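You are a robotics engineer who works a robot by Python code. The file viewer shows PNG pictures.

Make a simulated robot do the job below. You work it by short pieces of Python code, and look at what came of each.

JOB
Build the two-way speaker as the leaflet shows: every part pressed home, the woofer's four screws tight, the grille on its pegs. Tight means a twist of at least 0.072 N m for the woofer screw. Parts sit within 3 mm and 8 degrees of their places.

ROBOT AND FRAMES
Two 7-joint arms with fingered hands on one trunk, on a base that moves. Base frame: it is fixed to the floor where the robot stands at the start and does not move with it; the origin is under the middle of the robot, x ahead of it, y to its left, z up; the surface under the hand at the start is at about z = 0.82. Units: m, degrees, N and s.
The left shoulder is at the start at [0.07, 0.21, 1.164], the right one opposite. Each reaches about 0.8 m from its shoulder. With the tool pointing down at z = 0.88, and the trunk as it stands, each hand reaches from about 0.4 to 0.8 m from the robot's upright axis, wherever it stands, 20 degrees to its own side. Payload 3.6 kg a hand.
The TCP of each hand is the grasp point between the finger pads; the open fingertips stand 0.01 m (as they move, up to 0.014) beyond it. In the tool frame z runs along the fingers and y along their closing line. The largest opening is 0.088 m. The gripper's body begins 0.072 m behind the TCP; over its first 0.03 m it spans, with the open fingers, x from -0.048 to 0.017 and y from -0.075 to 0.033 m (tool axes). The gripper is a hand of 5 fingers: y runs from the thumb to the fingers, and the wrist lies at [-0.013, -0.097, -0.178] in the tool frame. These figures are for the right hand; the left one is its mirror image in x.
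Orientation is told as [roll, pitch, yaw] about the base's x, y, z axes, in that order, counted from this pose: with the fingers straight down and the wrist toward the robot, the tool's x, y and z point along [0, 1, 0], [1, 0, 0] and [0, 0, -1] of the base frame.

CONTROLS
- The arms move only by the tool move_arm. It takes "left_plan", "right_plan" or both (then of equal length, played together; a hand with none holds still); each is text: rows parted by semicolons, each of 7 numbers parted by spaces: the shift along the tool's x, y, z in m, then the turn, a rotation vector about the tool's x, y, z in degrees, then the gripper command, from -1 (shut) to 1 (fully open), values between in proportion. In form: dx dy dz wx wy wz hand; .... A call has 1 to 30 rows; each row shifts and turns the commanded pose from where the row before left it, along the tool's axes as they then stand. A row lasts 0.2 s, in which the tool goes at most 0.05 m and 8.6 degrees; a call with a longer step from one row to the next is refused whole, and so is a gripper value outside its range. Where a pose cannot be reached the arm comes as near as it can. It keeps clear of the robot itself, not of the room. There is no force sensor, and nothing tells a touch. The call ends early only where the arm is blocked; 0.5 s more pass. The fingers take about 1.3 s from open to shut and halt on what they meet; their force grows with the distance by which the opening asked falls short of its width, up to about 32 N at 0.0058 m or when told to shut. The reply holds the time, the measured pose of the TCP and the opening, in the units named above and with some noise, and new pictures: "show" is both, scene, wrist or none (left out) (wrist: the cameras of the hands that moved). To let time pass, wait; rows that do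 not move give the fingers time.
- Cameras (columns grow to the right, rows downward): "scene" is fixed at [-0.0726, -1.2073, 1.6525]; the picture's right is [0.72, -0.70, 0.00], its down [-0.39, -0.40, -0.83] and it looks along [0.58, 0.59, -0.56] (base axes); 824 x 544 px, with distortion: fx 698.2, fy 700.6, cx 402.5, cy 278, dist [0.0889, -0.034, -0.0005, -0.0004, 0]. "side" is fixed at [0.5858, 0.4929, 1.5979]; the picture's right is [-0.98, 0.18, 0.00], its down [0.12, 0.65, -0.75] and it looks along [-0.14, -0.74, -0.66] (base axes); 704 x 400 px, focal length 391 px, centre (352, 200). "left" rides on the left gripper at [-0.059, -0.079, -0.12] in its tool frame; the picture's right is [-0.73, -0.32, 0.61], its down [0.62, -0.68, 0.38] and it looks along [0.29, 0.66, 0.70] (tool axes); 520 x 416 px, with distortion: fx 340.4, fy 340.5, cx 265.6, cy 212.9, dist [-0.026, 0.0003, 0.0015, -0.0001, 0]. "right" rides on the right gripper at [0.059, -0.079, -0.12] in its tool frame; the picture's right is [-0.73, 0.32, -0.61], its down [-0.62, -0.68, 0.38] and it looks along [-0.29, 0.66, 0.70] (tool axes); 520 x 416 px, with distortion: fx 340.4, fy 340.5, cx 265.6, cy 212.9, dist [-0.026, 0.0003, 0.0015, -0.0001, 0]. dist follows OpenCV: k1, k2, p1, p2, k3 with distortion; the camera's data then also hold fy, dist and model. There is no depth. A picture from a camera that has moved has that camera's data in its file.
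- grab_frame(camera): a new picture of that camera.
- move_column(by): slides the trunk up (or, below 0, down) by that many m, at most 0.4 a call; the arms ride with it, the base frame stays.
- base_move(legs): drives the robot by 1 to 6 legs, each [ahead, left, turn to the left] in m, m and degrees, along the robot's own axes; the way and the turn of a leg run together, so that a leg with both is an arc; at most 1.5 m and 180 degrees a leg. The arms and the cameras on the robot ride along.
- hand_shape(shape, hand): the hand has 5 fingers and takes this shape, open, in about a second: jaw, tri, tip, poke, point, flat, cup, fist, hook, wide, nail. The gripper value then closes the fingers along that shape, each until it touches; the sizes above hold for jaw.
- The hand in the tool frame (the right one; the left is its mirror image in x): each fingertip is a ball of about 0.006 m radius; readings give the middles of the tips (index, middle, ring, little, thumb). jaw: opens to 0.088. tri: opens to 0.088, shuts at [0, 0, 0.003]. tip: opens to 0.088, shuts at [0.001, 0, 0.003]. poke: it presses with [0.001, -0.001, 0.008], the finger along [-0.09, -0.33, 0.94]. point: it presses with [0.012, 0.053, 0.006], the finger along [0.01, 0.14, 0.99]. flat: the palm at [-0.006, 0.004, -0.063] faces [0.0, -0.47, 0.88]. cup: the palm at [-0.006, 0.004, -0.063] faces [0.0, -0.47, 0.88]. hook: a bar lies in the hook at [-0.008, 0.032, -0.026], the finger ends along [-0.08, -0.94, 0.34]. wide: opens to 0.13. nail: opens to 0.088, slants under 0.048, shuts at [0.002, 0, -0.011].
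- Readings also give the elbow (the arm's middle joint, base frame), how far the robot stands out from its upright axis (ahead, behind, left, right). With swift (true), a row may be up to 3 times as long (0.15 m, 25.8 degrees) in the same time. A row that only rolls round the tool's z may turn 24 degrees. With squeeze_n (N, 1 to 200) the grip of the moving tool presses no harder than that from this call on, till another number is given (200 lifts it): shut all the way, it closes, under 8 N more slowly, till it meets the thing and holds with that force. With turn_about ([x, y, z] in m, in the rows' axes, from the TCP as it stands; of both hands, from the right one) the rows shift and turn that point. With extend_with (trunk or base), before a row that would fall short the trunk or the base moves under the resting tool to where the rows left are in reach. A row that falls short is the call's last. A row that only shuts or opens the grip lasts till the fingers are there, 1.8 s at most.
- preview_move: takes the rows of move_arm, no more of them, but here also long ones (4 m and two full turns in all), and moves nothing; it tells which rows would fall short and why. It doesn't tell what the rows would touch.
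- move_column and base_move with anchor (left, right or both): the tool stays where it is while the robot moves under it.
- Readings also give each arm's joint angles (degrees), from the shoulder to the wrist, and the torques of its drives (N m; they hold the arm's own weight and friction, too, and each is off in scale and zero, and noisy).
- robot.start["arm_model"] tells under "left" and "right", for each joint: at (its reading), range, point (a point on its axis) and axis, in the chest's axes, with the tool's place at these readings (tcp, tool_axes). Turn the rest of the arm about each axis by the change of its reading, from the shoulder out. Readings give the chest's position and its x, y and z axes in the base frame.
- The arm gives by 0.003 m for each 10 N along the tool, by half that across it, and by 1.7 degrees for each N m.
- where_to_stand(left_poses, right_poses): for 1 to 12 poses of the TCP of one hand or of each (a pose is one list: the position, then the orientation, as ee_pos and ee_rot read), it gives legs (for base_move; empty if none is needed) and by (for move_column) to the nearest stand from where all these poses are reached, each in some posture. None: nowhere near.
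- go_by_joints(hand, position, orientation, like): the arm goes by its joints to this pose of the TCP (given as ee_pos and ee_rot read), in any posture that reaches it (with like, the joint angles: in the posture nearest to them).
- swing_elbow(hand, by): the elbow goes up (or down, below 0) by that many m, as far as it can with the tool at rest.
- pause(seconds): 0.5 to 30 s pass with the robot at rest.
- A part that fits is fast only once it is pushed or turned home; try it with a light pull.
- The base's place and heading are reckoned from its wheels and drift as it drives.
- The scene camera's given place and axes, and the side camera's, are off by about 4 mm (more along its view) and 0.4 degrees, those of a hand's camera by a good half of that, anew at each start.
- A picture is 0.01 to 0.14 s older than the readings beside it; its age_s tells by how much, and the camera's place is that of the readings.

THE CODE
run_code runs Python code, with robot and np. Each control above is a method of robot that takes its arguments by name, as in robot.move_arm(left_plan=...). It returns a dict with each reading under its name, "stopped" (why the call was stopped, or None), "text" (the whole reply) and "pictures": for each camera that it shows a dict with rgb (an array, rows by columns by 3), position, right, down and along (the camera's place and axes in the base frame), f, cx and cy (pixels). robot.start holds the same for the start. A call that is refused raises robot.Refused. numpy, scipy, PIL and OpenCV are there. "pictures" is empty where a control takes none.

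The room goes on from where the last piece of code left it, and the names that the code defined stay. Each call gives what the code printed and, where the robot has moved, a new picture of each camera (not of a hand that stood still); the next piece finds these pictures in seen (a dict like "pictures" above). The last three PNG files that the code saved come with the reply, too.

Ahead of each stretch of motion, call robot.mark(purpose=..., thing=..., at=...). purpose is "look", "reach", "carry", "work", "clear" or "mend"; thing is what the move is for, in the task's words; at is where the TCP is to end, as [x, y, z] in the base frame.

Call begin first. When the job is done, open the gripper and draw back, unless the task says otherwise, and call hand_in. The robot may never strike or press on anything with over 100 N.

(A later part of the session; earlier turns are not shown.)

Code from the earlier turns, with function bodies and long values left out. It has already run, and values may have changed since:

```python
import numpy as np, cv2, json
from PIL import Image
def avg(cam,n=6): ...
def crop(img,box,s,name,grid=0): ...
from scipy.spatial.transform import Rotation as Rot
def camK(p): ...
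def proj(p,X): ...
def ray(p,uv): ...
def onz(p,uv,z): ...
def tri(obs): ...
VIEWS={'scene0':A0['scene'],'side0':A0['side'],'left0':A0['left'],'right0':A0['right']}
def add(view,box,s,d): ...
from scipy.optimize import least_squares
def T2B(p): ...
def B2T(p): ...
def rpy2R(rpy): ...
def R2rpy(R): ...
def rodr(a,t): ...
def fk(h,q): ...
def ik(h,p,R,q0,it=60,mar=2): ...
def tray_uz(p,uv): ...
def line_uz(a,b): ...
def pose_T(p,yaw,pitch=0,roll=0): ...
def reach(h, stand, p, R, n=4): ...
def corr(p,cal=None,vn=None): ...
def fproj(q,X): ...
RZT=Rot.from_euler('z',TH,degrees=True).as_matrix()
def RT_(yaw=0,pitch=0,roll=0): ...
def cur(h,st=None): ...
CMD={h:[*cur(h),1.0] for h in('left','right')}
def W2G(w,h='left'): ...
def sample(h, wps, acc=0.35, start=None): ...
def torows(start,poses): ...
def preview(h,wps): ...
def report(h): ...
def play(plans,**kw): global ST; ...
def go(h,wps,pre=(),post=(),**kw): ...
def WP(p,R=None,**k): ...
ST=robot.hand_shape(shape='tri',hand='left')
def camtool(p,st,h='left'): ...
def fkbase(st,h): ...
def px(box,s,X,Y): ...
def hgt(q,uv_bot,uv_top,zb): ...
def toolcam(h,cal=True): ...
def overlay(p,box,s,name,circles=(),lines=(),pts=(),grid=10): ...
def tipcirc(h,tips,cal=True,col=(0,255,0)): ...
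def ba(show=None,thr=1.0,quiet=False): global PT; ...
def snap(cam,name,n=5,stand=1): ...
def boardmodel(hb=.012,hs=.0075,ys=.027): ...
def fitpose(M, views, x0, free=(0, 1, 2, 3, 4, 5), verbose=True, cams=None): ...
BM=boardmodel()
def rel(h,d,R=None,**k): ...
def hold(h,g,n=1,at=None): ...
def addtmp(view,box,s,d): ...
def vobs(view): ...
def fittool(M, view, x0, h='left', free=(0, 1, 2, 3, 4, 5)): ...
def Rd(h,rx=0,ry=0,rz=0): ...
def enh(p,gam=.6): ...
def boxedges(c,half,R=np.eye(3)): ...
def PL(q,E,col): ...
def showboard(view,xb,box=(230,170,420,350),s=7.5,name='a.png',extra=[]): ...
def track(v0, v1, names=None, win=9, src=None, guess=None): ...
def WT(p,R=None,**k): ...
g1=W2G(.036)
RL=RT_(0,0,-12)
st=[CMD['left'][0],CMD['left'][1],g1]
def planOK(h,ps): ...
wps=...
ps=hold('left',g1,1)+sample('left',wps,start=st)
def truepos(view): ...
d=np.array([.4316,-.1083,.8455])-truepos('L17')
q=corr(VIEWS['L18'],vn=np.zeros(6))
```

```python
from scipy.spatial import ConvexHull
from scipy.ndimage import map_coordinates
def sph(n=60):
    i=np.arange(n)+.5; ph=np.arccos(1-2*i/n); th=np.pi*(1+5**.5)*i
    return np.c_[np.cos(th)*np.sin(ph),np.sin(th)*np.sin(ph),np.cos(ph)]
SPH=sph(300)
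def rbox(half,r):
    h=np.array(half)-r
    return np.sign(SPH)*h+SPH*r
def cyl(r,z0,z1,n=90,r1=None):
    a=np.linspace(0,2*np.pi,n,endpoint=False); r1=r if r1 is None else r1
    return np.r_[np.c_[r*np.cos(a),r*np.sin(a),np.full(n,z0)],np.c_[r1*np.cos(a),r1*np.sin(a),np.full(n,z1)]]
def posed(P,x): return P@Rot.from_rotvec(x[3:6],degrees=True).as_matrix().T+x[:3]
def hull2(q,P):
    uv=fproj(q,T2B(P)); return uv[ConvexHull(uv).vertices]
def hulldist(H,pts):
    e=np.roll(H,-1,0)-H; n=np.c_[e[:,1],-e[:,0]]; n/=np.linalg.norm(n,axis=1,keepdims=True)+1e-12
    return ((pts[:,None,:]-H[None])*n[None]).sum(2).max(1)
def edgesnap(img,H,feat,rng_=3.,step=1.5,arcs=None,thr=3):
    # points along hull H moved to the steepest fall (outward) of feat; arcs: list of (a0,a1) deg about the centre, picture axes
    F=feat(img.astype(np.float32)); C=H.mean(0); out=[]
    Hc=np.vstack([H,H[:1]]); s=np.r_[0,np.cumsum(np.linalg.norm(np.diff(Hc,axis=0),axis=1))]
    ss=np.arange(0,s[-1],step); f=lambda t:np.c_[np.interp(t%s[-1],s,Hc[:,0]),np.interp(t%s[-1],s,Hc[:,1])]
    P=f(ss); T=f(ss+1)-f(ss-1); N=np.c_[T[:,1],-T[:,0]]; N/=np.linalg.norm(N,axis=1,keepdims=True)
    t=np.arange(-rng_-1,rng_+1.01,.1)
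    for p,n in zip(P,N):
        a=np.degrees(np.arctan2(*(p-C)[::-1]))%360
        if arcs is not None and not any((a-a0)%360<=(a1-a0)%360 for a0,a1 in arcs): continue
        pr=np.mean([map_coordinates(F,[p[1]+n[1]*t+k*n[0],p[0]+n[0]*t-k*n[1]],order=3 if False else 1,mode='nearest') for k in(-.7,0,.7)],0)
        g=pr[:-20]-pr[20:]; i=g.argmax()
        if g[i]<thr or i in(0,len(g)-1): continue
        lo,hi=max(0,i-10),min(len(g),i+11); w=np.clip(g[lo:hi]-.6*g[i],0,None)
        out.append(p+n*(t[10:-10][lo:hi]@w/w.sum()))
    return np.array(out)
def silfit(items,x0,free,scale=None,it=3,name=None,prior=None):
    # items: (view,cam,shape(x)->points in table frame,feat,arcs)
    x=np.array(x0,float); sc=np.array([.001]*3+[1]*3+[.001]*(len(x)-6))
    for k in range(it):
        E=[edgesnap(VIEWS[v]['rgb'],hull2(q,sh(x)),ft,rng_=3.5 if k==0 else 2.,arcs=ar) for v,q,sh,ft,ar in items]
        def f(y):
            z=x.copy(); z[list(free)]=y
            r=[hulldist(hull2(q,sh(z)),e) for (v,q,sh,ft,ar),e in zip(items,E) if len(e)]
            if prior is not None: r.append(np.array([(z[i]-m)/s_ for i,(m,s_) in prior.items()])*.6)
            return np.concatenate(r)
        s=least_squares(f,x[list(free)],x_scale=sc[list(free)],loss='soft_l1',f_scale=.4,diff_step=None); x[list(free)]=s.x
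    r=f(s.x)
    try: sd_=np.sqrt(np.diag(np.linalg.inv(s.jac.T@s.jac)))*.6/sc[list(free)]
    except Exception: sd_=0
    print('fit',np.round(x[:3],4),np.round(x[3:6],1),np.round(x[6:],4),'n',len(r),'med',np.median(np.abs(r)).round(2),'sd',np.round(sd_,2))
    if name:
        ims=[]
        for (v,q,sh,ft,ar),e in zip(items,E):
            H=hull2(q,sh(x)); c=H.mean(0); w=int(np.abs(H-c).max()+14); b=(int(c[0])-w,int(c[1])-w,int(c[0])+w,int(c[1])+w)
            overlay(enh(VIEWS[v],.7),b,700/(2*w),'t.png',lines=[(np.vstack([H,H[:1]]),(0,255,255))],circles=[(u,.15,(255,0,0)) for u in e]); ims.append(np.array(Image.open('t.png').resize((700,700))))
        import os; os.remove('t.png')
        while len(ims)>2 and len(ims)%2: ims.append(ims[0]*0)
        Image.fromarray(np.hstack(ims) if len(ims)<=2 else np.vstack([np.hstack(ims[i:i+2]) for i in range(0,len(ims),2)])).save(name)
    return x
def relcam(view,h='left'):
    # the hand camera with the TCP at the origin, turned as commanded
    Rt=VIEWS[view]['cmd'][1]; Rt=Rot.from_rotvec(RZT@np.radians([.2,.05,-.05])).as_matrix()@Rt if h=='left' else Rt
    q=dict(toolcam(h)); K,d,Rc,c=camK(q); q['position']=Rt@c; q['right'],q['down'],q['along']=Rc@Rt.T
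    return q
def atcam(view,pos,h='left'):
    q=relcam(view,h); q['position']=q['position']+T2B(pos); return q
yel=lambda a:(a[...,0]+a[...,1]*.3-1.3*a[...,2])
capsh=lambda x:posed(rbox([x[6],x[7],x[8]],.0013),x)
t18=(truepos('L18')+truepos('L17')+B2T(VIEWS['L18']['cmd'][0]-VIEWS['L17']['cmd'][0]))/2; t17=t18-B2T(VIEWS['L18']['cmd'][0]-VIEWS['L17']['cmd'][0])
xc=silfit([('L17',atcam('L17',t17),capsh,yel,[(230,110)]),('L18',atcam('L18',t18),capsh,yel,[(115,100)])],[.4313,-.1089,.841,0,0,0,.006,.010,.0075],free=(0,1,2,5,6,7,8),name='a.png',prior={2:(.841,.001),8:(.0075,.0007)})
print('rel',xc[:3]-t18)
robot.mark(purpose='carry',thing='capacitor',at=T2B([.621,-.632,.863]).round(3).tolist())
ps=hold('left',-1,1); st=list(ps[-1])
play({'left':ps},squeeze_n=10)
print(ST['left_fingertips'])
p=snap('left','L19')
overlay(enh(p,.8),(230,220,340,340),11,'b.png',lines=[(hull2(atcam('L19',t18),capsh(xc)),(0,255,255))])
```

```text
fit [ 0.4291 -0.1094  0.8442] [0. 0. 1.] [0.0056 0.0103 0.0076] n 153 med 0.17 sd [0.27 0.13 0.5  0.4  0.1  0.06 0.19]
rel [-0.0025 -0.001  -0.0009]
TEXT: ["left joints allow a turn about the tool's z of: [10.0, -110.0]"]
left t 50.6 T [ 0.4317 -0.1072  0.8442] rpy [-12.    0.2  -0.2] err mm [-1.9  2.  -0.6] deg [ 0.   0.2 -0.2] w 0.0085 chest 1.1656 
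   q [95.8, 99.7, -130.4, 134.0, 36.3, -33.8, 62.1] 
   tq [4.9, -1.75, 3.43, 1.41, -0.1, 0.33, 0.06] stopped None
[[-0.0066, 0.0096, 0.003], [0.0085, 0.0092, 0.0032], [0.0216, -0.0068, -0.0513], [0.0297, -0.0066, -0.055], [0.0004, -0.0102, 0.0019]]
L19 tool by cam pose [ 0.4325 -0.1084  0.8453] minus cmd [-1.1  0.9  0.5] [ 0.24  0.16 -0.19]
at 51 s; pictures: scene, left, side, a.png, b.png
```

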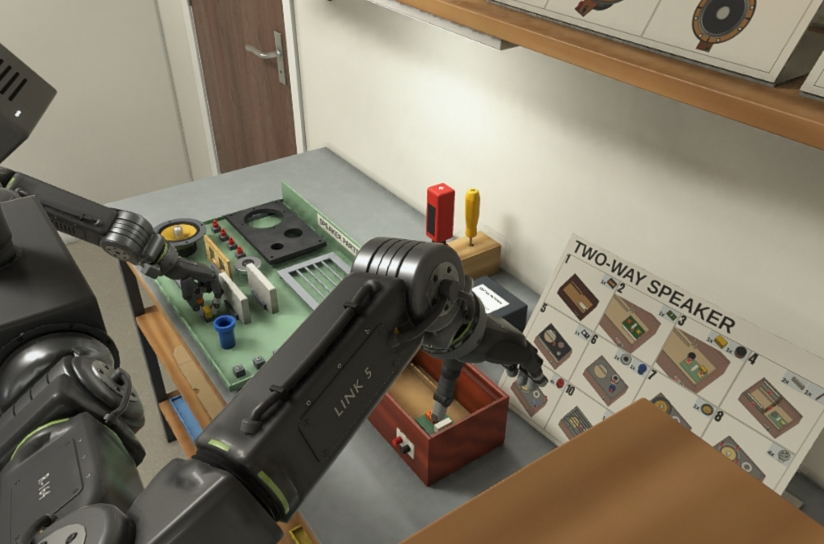

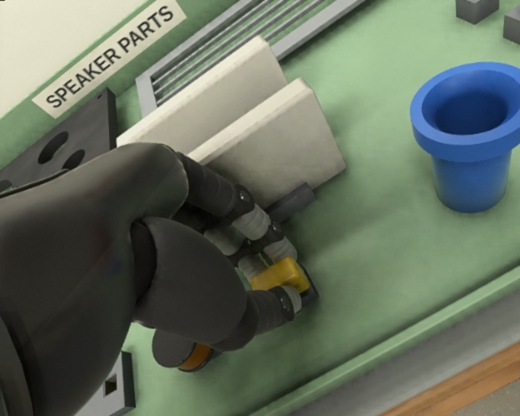

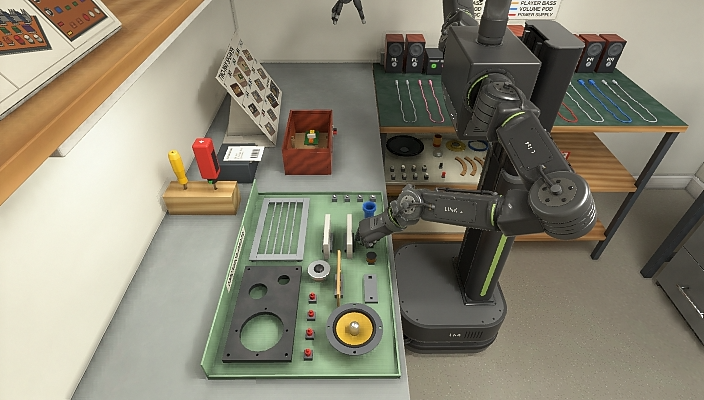

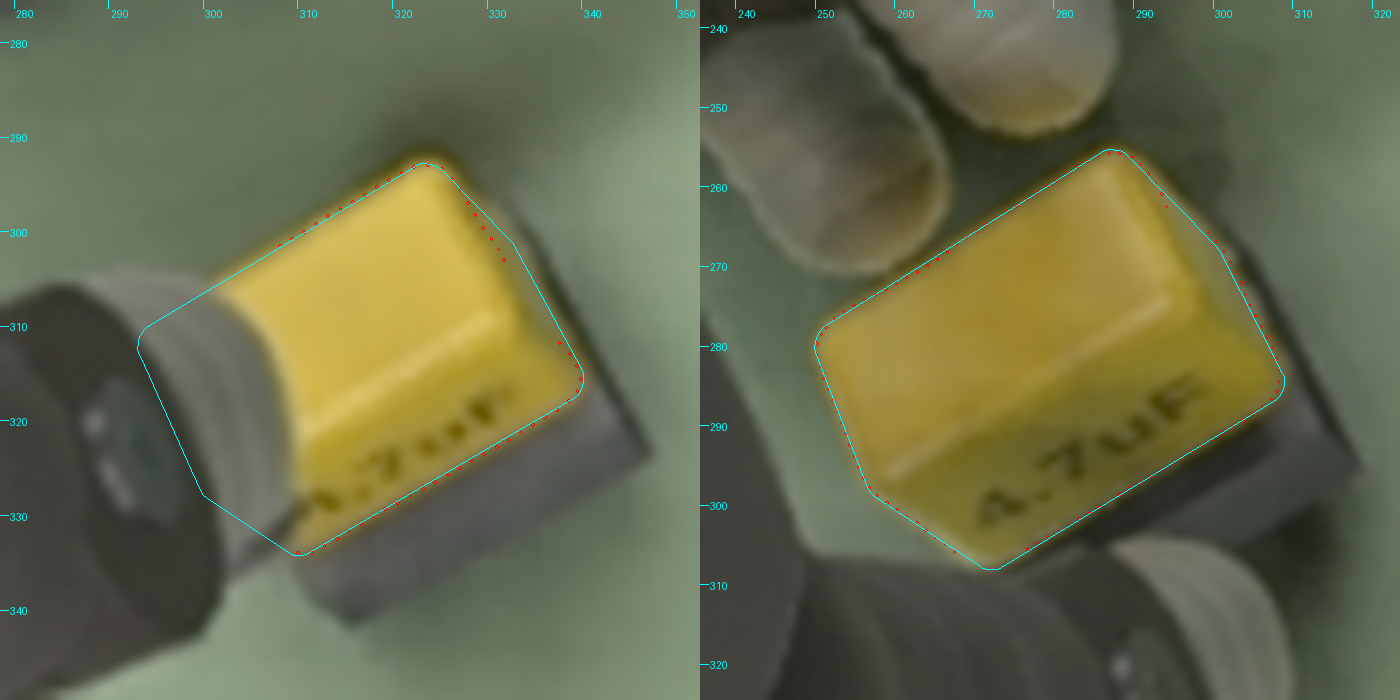

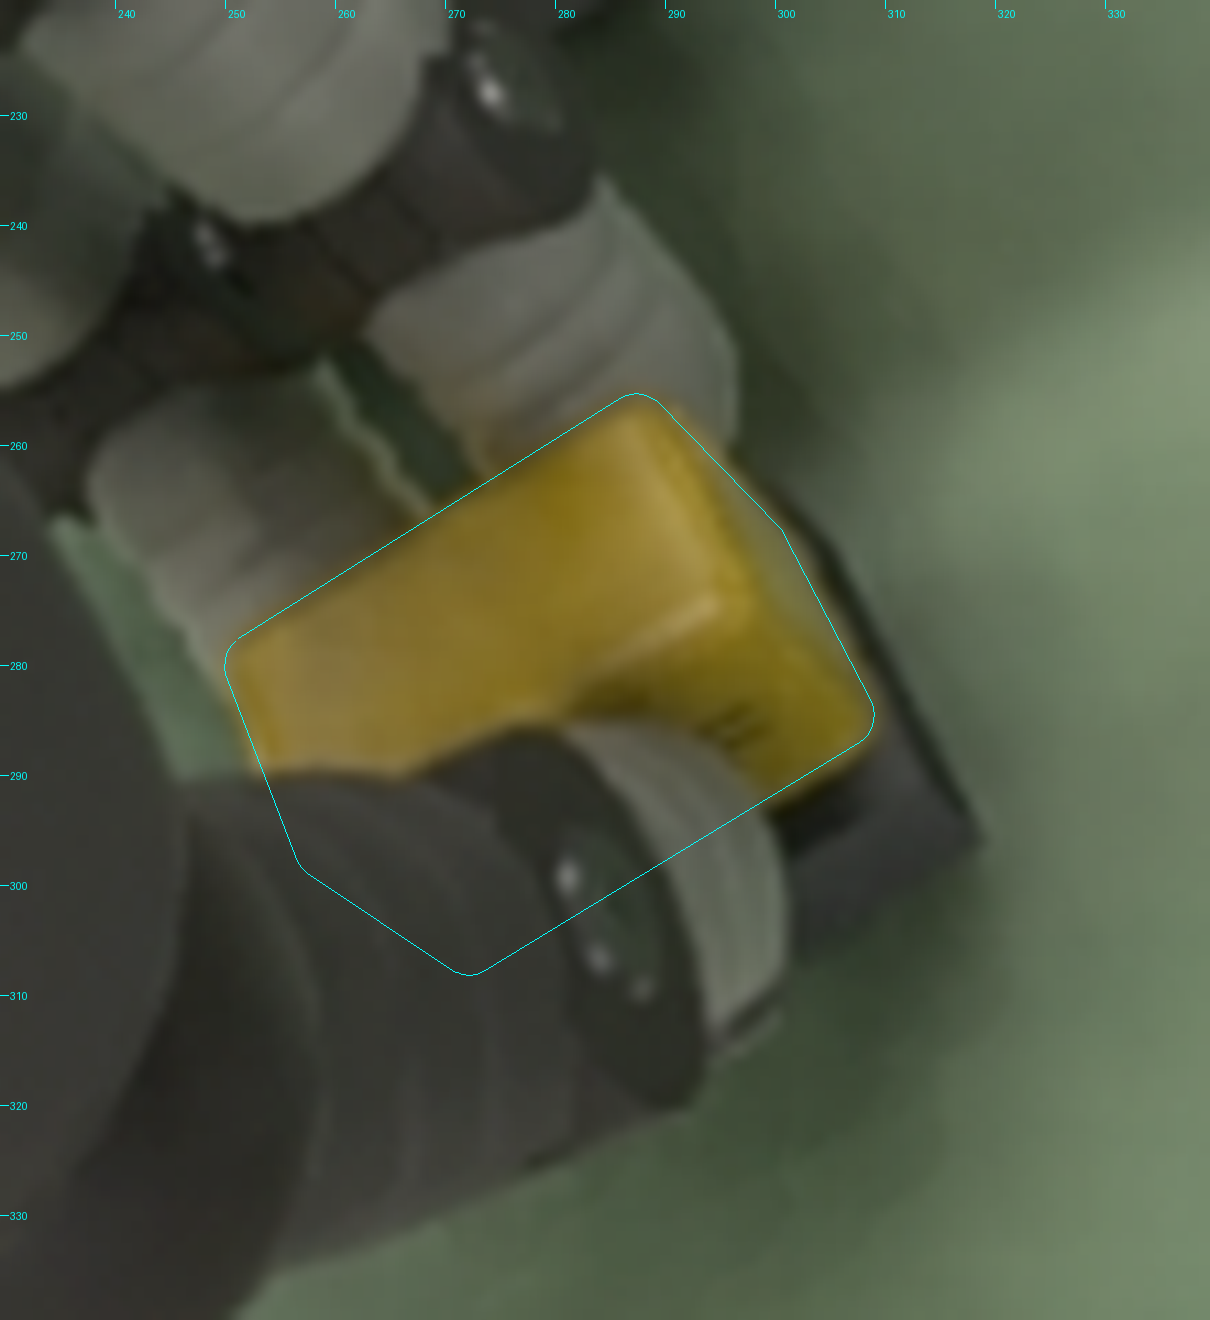

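```python
wps=[rel('left',[0,0,.02],v=.05,b=.005),WT([.432,-.106,.90],RL,b=.02),WT([.46,-.10,.93],RL,b=.02),WT([.545,-.24,.96],RL,b=.1),WT([.615,-.56,.965],RL,b=.04),WT([.6215,-.631,.945],RL,b=.01),WT([.6215,-.631,.925],RL,v=.08)]
ps=sample('left',wps)
if planOK('left',ps):
    play({'left':ps})
    print(ST['left_fingertips'])
    p=snap('left','L20')
    crop(enh(p,.7),(220,220,400,400),7.5,'a.png',10)
```

```text
TEXT: ["left joints allow a turn about the tool's z of: [60.0, -30.0]"]
left t 55.4 T [ 0.6213 -0.6303  0.9237] rpy [-12.    0.1  -0.2] err mm [-2.   1.1 -0.3] deg [ 0.   0.1 -0.2] w 0.0089 chest 1.1628 
   q [84.5, -10.8, -95.9, 68.6, 49.7, -68.8, 92.6] 
   tq [19.19, -0.82, 3.98, -0.2, -0.42, 0.11, 0.07] stopped None
[[-0.0075, 0.0087, 0.0029], [0.0085, 0.0092, 0.0032], [0.0203, -0.0051, -0.0532], [0.0311, -0.0062, -0.0582], [0.0004, -0.0102, 0.0019]]
L20 tool by cam pose [ 0.619  -0.6329  0.9244] minus cmd [-4.3 -1.5  0.4] [ 0.13  0.12 -0.23]
at 55 s; pictures: scene, left, side, a.png
```

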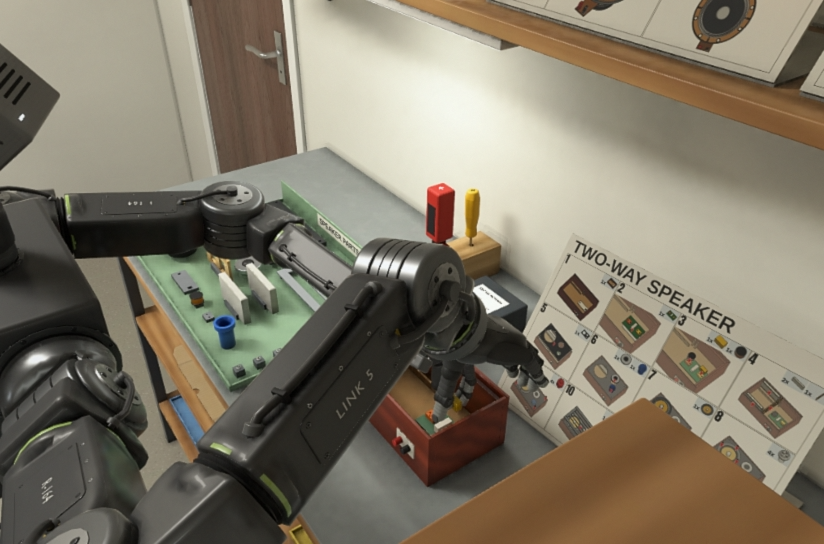

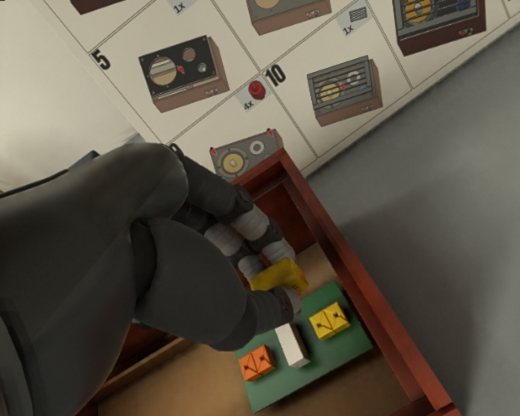

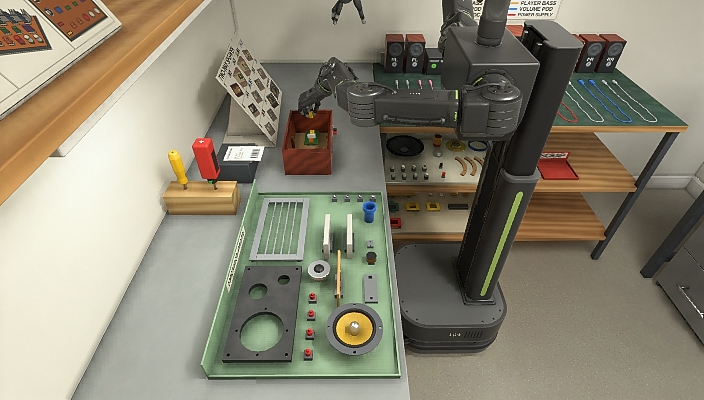

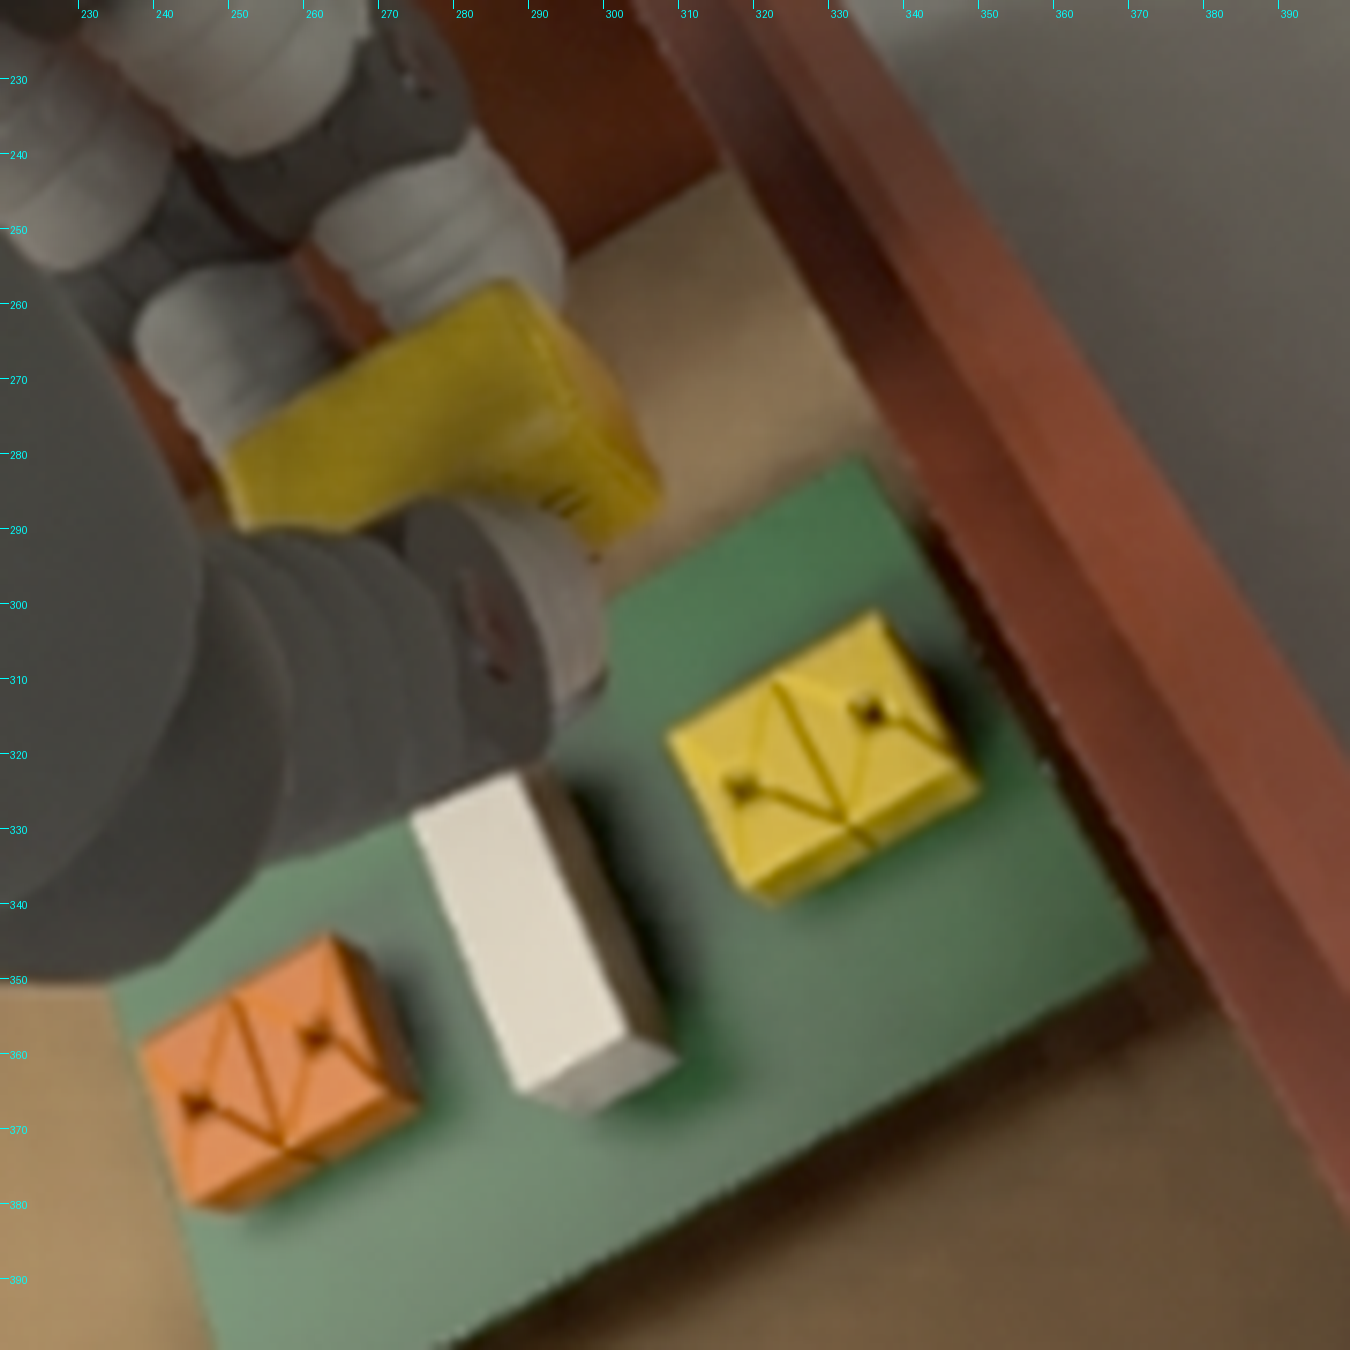

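```python
addtmp('L20',(220,220),7.5,dict(xo_pm=(856,452),xo_mm=(1146,952),yh_m=(871,712),yh_p=(742,789),oh_m=(316,1037),oh_p=(195,1104),ys_pm=(877,607),ys_pp=(664,735),ys_mp=(743,890),ys_mm=(958,760),wbb_mm=(683,1057),wbb_mp=(582,1118),wb_mm=(628,1031),wb_mp=(519,1095),os_pm=(329,931),os_pp=(136,1050),os_mp=(190,1208),os_mm=(387,1089)))
x=fitpose(BM,['L20'],[0,.026,-.08,0,0,0],cams=[relcam('L20')])
xB=fitpose(BM,['L20'],[0,.026,-.08,0,0,0],free=(0,1,2,5),cams=[relcam('L20')])
ysock=posed(np.array([[0,-.027,.0075]]),xB)[0]; print('socket rel',ysock)
capsh=lambda x:posed(rbox([.0057,.0103,.0077],.0013),x)
xr=silfit([('L19',relcam('L19'),capsh,yel,[(170,25)]),],[-.0004,-.0002,-.0044,0,0,0],free=(0,1,2,3,4,5),prior={0:(-.0004,.0001),3:(0,.5),4:(0,.5)},name='b.png')
xr=silfit([('L20',relcam('L20'),capsh,yel,[(170,25)]),],[-.0004,-.0002,-.0044,0,0,0],free=(0,1,2,3,4,5),prior={0:(-.0006,.0001),3:(0,3),4:(0,3)},name='a.png')
print(fproj(relcam('L20'),T2B(posed(np.array([[0,-.006,-.0077-L] for L in (.004,.005,.006,.007)]),xr))),px((220,220),7.5,595,558))
```

```text
['L20'] pose [ 0.0006  0.0262 -0.0816] [0.37 0.31 1.05] rms 0.34 sd [0.2  0.16 0.48 0.45 0.58 0.17] []
['L20'] pose [ 0.0006  0.0261 -0.0815] [0.   0.   0.92] rms 0.35 sd [0.16 0.13 0.44 0.12] []
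socket rel [ 0.0011 -0.0009 -0.074 ]
fit [-0.0005 -0.0003 -0.0045] [-0.7  0.1 -0.9] [] n 67 med 0.2 sd [0.18 0.1  0.29 0.99 0.49 0.79]
fit [-0.0006  0.0002 -0.0046] [-2.1  0.1 -1.6] [] n 71 med 0.16 sd [0.13 0.11 0.24 1.27 1.13 0.91]
[[300.7128 284.9219]
 [301.5518 285.6045]
 [302.3832 286.2808]
 [303.207  286.951 ]] (298.8333333333333, 293.9)
at 55 s; pictures: b.png, a.png
```

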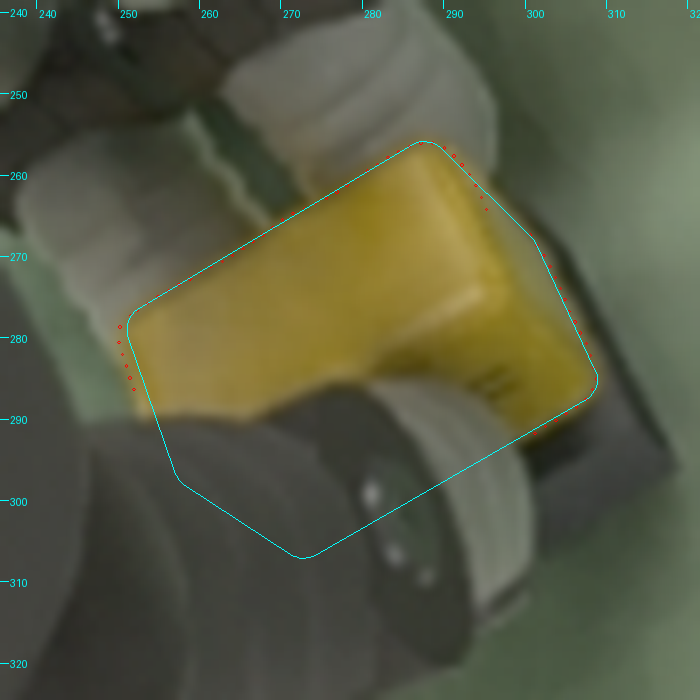

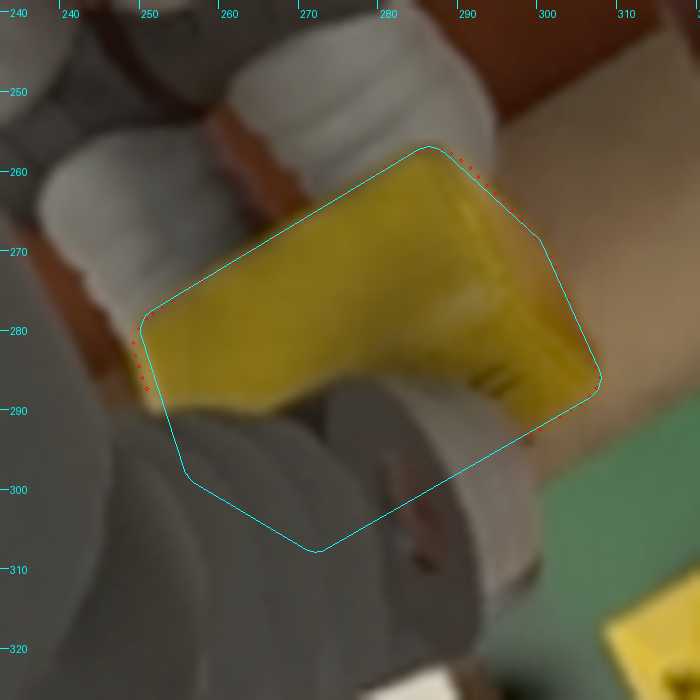

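```python
Rn=Rd('left',1.0,0,2.0)
go('left',[rel('left',[.0017,-.0013,-.02],Rn,v=.07,b=.005),rel('left',[.0017,-.0013,-.050],Rn,v=.07)])
print(ST['left_fingertips'])
p=snap('left','L21')
def boardE(x):
    Rb=Rot.from_rotvec(x[3:6],degrees=True).as_matrix(); cb=x[:3]
    return boxedges(cb+Rb@[0,0,.006],np.array([.014,.005,.006]),Rb)+boxedges(cb+Rb@[0,0,-.0008],np.array([.024,.042,.0008]),Rb)+boxedges(cb+Rb@[0,-.027,.00375],np.array([.007,.01,.00375]),Rb)+boxedges(cb+Rb@[0,.027,.00375],np.array([.007,.01,.00375]),Rb)
xp=xB.copy(); xp[:3]-=[.0017,-.0013,-.050]
overlay(enh(p,.6),(200,220,380,400),7.5,'a.png',lines=PL(relcam('L21'),boardE(xp),(0,255,255)))
crop(enh(p,.6),(200,220,380,400),7.5,'b.png',10)
```

```text
TEXT: ["left joints allow a turn about the tool's z of: [60.0, -20.0]"]
left t 57.5 T [ 0.624  -0.6319  0.8752] rpy [-11.2   0.3   1.7] err mm [-1.   0.8  1.2] deg [-0.2  0.3 -0.3] w 0.0075 chest 1.1647 
   q [76.9, -13.1, -95.9, 62.9, 42.7, -67.6, 92.8] 
   tq [18.44, -1.99, 3.87, 0.7, -0.49, 0.13, 0.09] stopped None
[[-0.0075, 0.0087, 0.0029], [0.0085, 0.0092, 0.0032], [0.0212, -0.0038, -0.0554], [0.0309, -0.0048, -0.059], [0.0011, -0.01, 0.0012]]
L21 tool by cam pose [ 0.623  -0.6327  0.8739] minus cmd [-2.  -0.  -0.1] [-0.09  0.12 -0.36]
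at 57 s; pictures: scene, left, side, a.png, b.png
```

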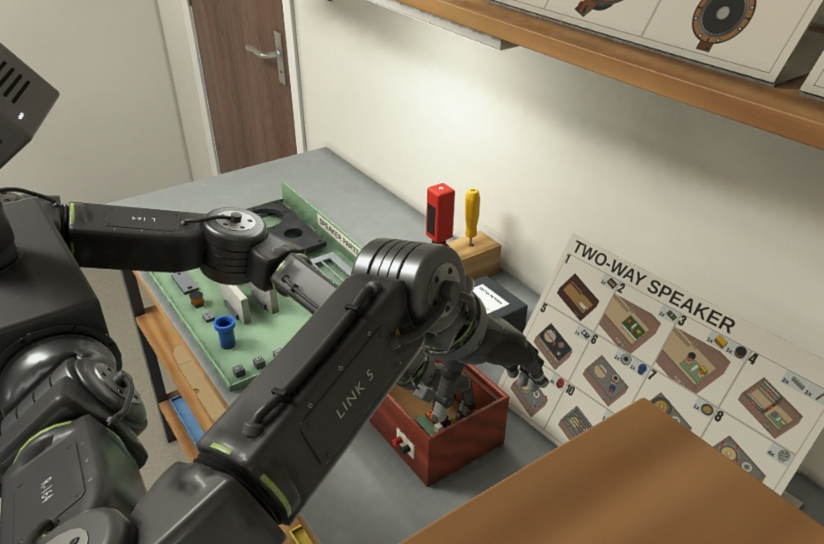

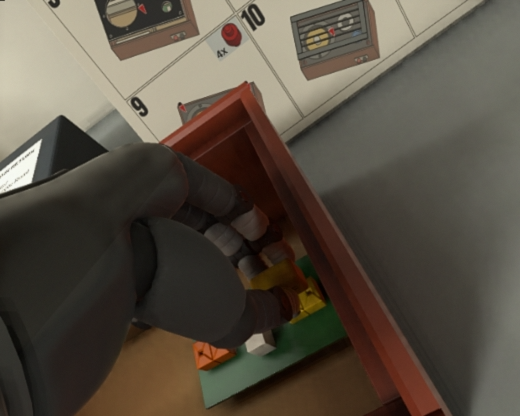

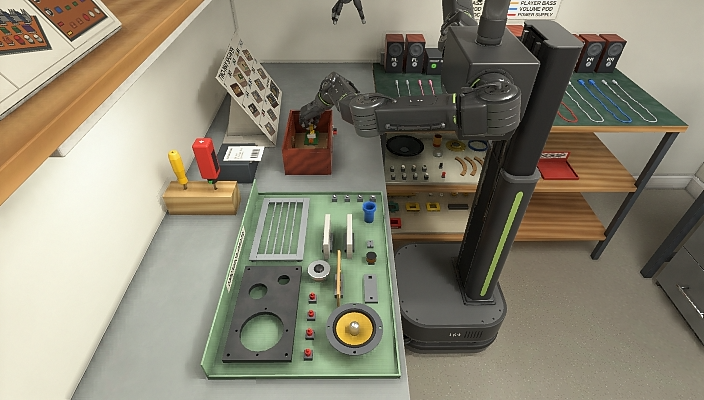

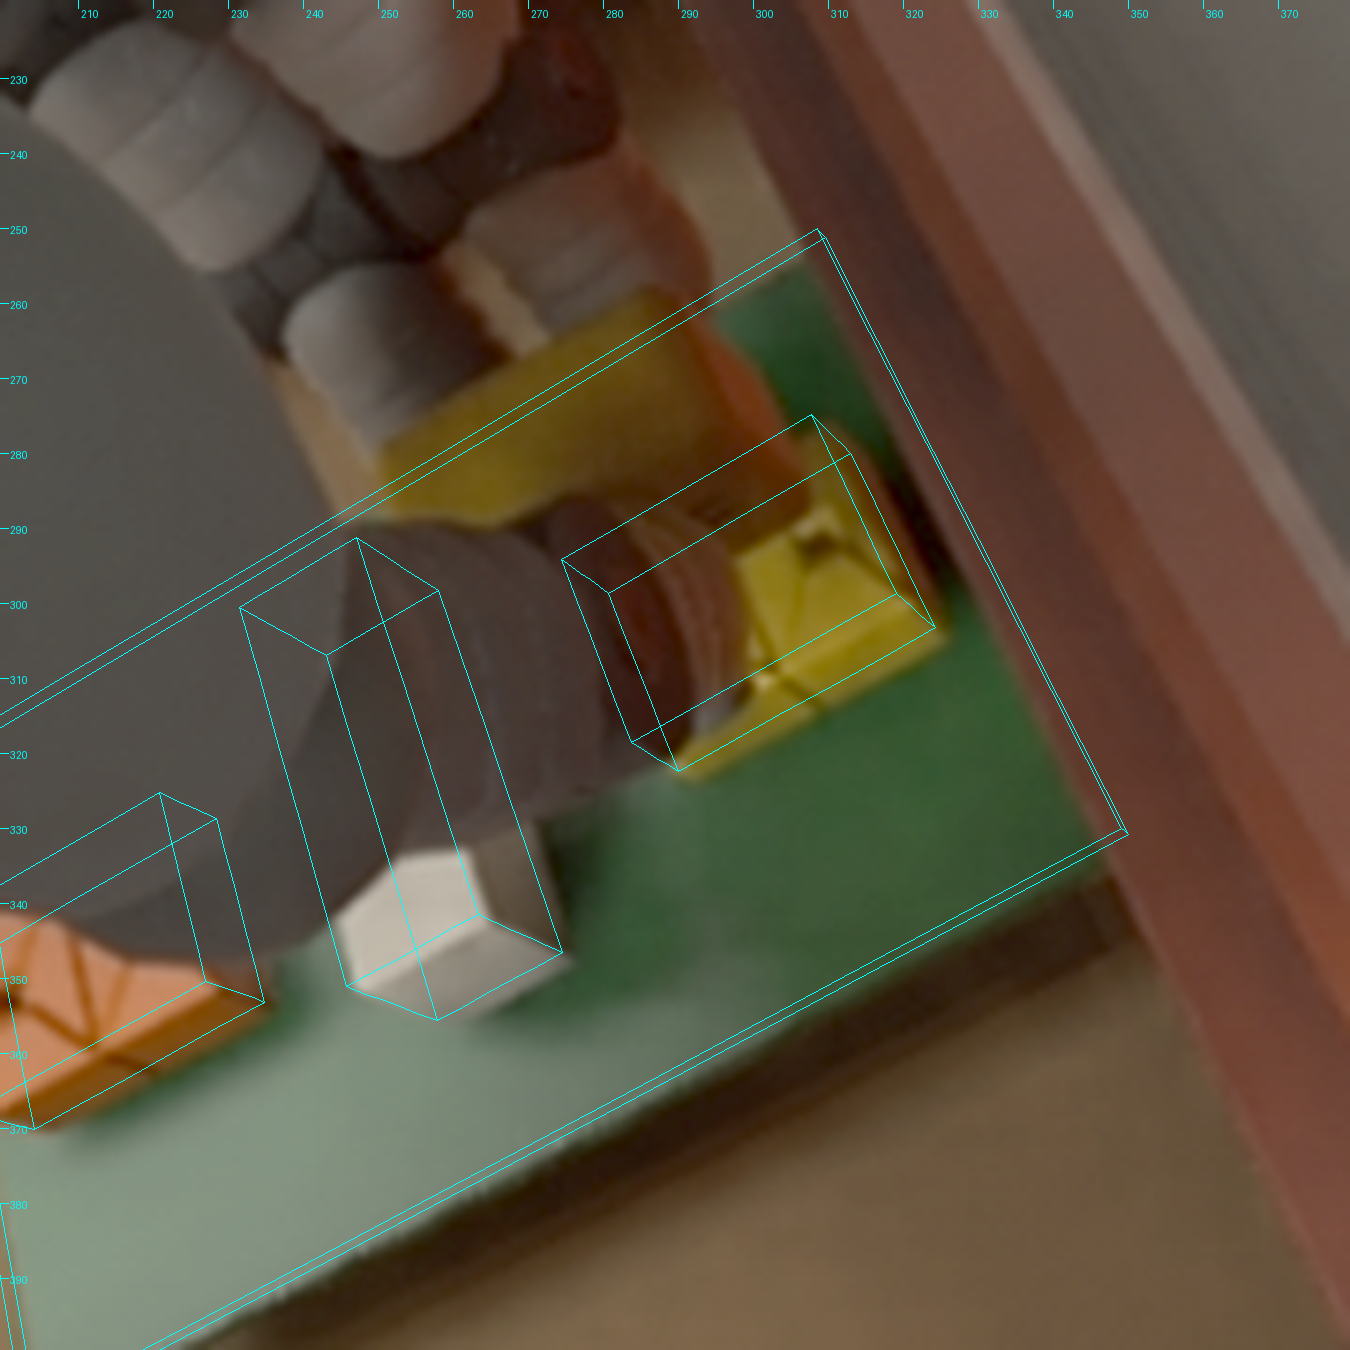

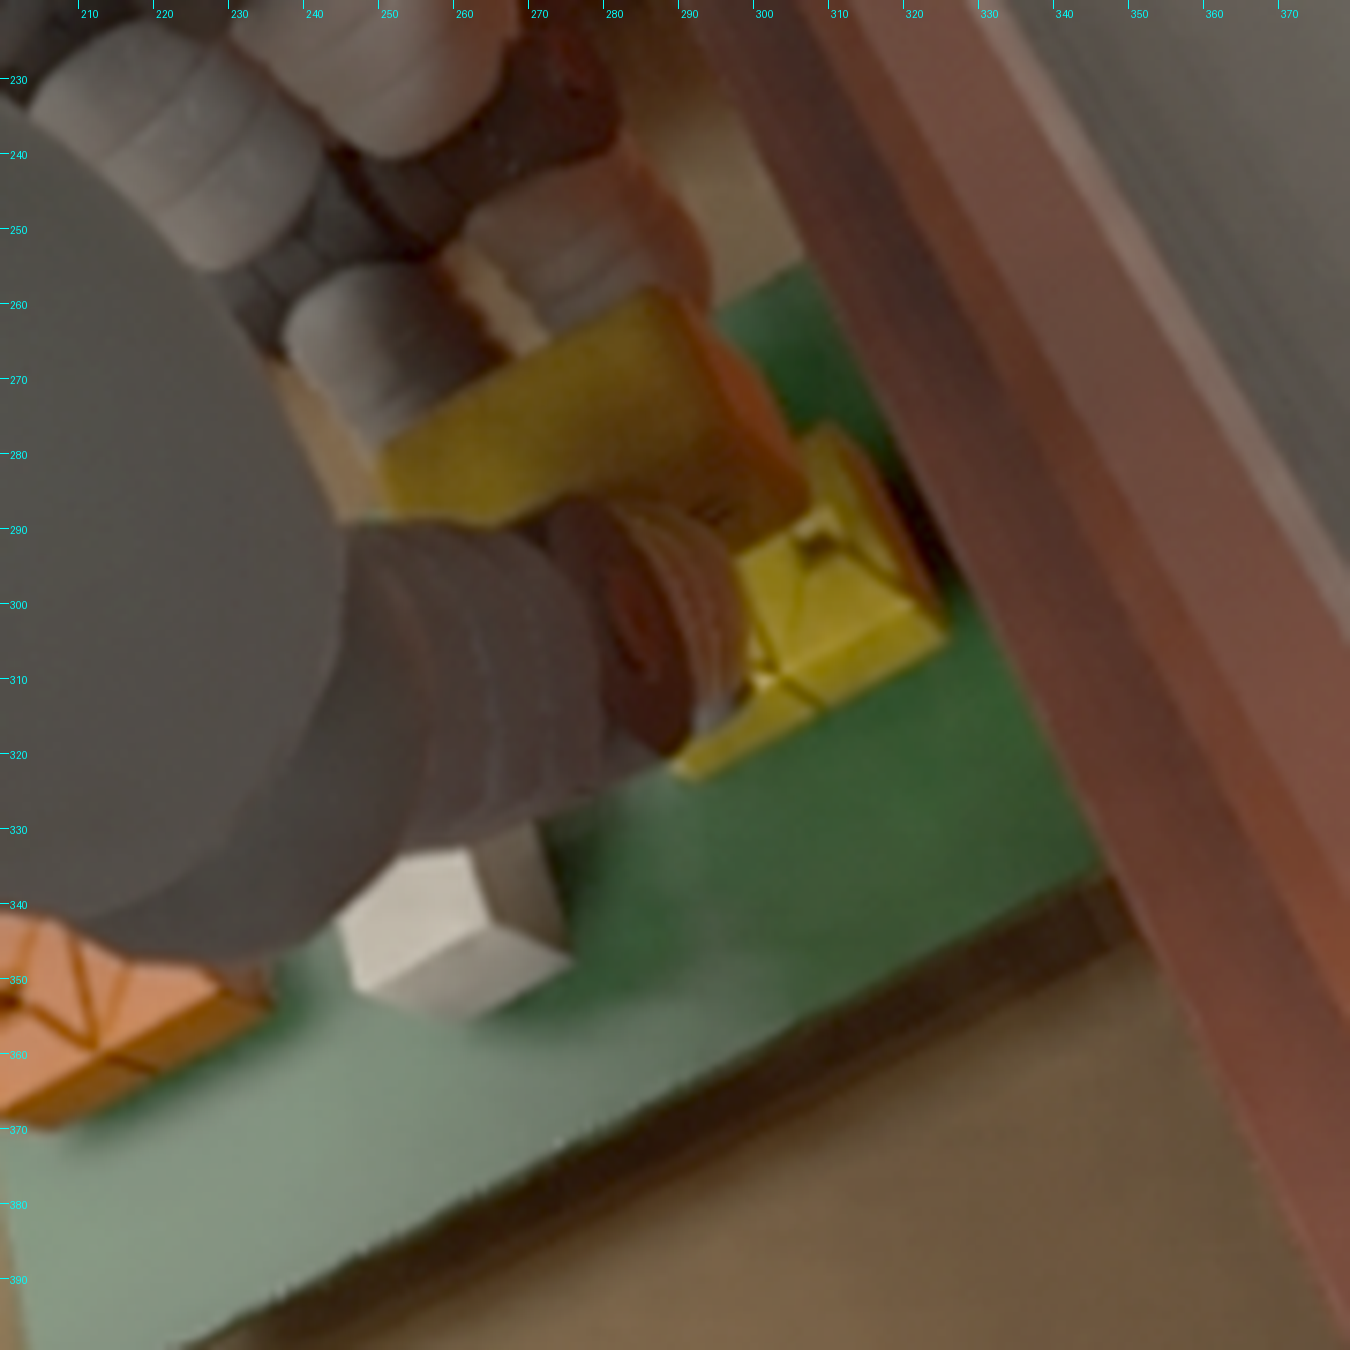

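```python
addtmp('L21',(200,220),7.5,dict(yh_m=(814,541),ys_pm=(823,418),ys_mm=(915,605),ysb_mm=(948,640),ysb_mp=(697,782),wbb_mm=(574,963),wbb_mp=(463,1022),wb_mm=(492,923),wb_mp=(358,991),os_mm=(219,988),osb_mm=(275,1006),oh_p=(6,1001),osb_mp=(48,1133)))
for a,sa in(('p',1),('m',-1)):
    for b,sb in(('p',1),('m',-1)):
        BM['ysb_'+a+b]=np.array([sa*.007,-.027+sb*.01,0]); BM['osb_'+a+b]=np.array([sa*.007,.027+sb*.01,0])
xB2=fitpose(BM,['L21'],xp,free=(0,1,2,5),cams=[relcam('L21')])
print('socket rel',posed(np.array([[0,-.027,.0075]]),xB2)[0])
def ptsfit(q,sh,pts,x0,free,prior={},view=None,name=None):
    x=np.array(x0,float); sc=np.array([.001]*3+[1]*3+[.001]*(len(x)-6)); pts=np.array(pts)
    def f(y):
        z=x.copy(); z[list(free)]=y
        return np.r_[hulldist(hull2(q,sh(z)),pts)/.5,[(z[i]-m)/s_ for i,(m,s_) in prior.items()]]
    s=least_squares(f,x[list(free)],x_scale=sc[list(free)],loss='soft_l1'); x[list(free)]=s.x
    sd_=np.sqrt(np.diag(np.linalg.pinv((s.jac*sc[list(free)]).T@(s.jac*sc[list(free)]))))
    print('fit',np.round(x[:3]*1000,1),np.round(x[3:6],1),np.round(x[6:],4),'res',np.round(f(s.x)[:len(pts)]*.5,1),'sd',np.round(sd_,2))
    if name:
        H=hull2(q,sh(x)); c=H.mean(0); w=int(np.abs(H-c).max()+14); b=(int(c[0])-w,int(c[1])-w,int(c[0])+w,int(c[1])+w)
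        overlay(enh(VIEWS[view],.6),b,900/(2*w),name,lines=[(np.vstack([H,H[:1]]),(0,255,255))],circles=[(u,.2,(255,0,0)) for u in pts])
    return x
capsh=lambda x:posed(rbox([.0058,.0107,.0078],.0013),x)
P21=[px((200,220),7.5,*a) for a in[(400,435),(450,405),(520,362),(600,315),(645,290),(690,303),(725,338),(760,375),(785,430),(808,490),(795,522),(745,550),(378,465),(385,500)]]
xr2=ptsfit(relcam('L21'),capsh,P21,xr,(0,1,2,3,4,5),prior={0:(-.0007,.0002),3:(0,4),4:(0,4)},view='L21',name='a.png')
print('lead tips',posed(np.array([[0,0,-.0078-.006]]),xr2)[0])
P18=edgesnap(VIEWS['L18']['rgb'],hull2(relcam('L18'),capsh(np.array([-.0004,-.0002,-.0044,0,0,0]))),lambda a:yel(a),arcs=[(115,100)])
ptsfit(relcam('L18'),lambda x:posed(rbox(x[6:9],.0013),x),P18[::4],[-.0004,-.0002,-.0044,0,0,0,.0058,.0107,.0078],(0,1,2,5,6,7,8),prior={0:(-.0002,.0001),8:(.0078,.0005)});
```

```text
['L21'] pose [-0.0017  0.0268 -0.0321] [0.   0.   0.66] rms 0.52 sd [0.26 0.24 0.58 0.21] [('wbb_mp', [-1.8, 0.8])]
socket rel [-0.0014 -0.0002 -0.0246]
fit [-0.6  0.6 -4.9] [ 1.5 -4.   1.4] [] res [-0.1 -0.1  0.1  0.1 -0.1  0.  -0.1  0.2 -0.  -0.8 -0.2 -0.2 -0.7  0.1] sd [0.21 0.15 0.4  1.46 1.64 1.28]
lead tips [ 0.0003  0.0009 -0.0187]
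fit [-0.2 -0.  -4.9] [0.  0.  0.9] [0.0056 0.0107 0.0079] res [ 0.   0.2 -0.2 -0.2  0.2  0.1  0.2 -0.3  0.2 -1.8  0.5  0.1  0.1 -0.7  0.1  0.2  0.1  0.  -0.  -0.1  0.2 -0.  -0.2  0.   0.1 -0.2] sd [0.1  0.1  0.22 0.74 0.17 0.09 0.29]
at 57 s; pictures: a.png
```

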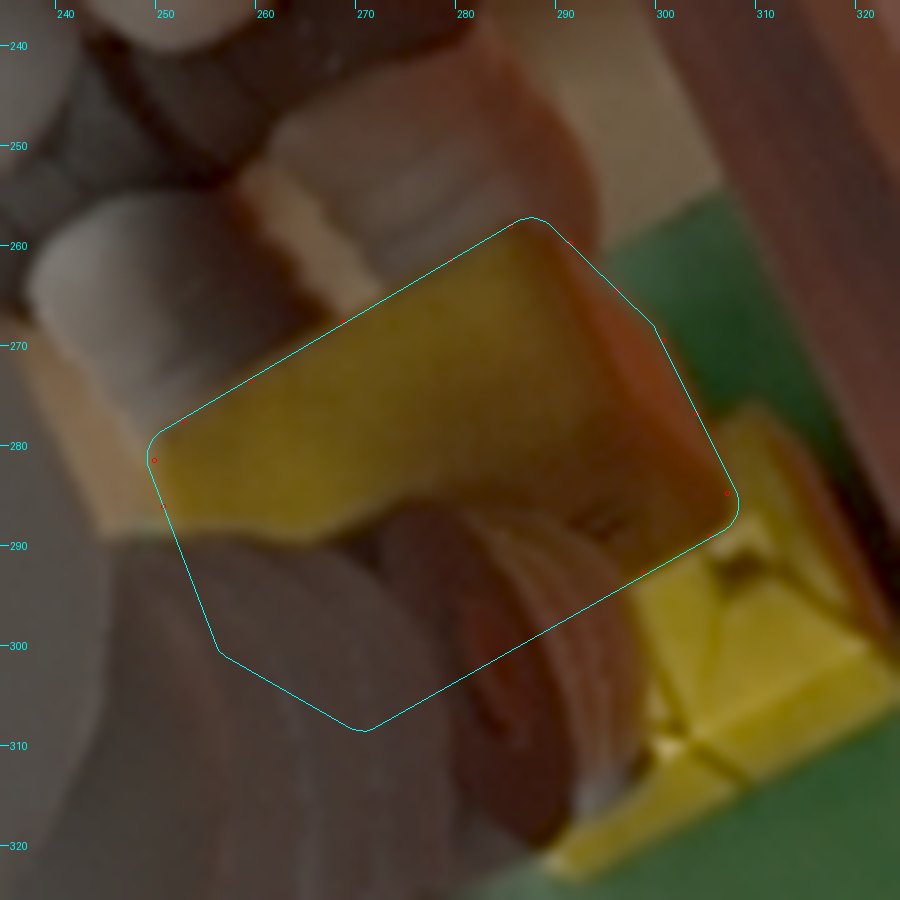

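```python
Rn=Rd('left',-.5,1.5,-.4)
go('left',[rel('left',[-.0007,-.0008,-.003],Rn,v=.02,b=.001),rel('left',[-.0007,-.0008,-.0095],Rn,v=.012)])
print(ST['left_fingertips'])
p=snap('left','L22')
xp=xB2.copy(); xp[:3]-=[-.0007,-.0008,-.0095]
xq=xr2.copy(); xq[3:]+=[-.5,1.5,-.4]
H=hull2(relcam('L22'),capsh(xq))
overlay(enh(p,.55),(220,230,350,370),10,'a.png',lines=PL(relcam('L22'),boardE(xp),(0,255,255))+[(np.vstack([H,H[:1]]),(255,0,255))])
```

```text
TEXT: ["left joints allow a turn about the tool's z of: [50.0, -20.0]"]
left t 58.8 T [ 0.6233 -0.6323  0.8683] rpy [-11.7   1.4   1.6] err mm [-1.   1.2  3.8] deg [-0.2 -0.1  0. ] w 0.0073 chest 1.1647 
   q [76.0, -13.3, -95.5, 61.4, 43.2, -66.5, 91.8] 
   tq [14.7, -2.44, 2.56, 0.0, -0.05, -0.06, -0.04] stopped None
[[-0.0075, 0.0087, 0.0029], [0.0085, 0.0092, 0.0032], [0.0212, -0.0038, -0.0554], [0.0309, -0.0048, -0.059], [0.0, -0.0093, 0.0032]]
L22 tool by cam pose [ 0.6217 -0.6343  0.8698] minus cmd [-2.6 -0.8  5.3] [-0.06 -0.14  0.11]
at 59 s; pictures: scene, left, side, a.png
```

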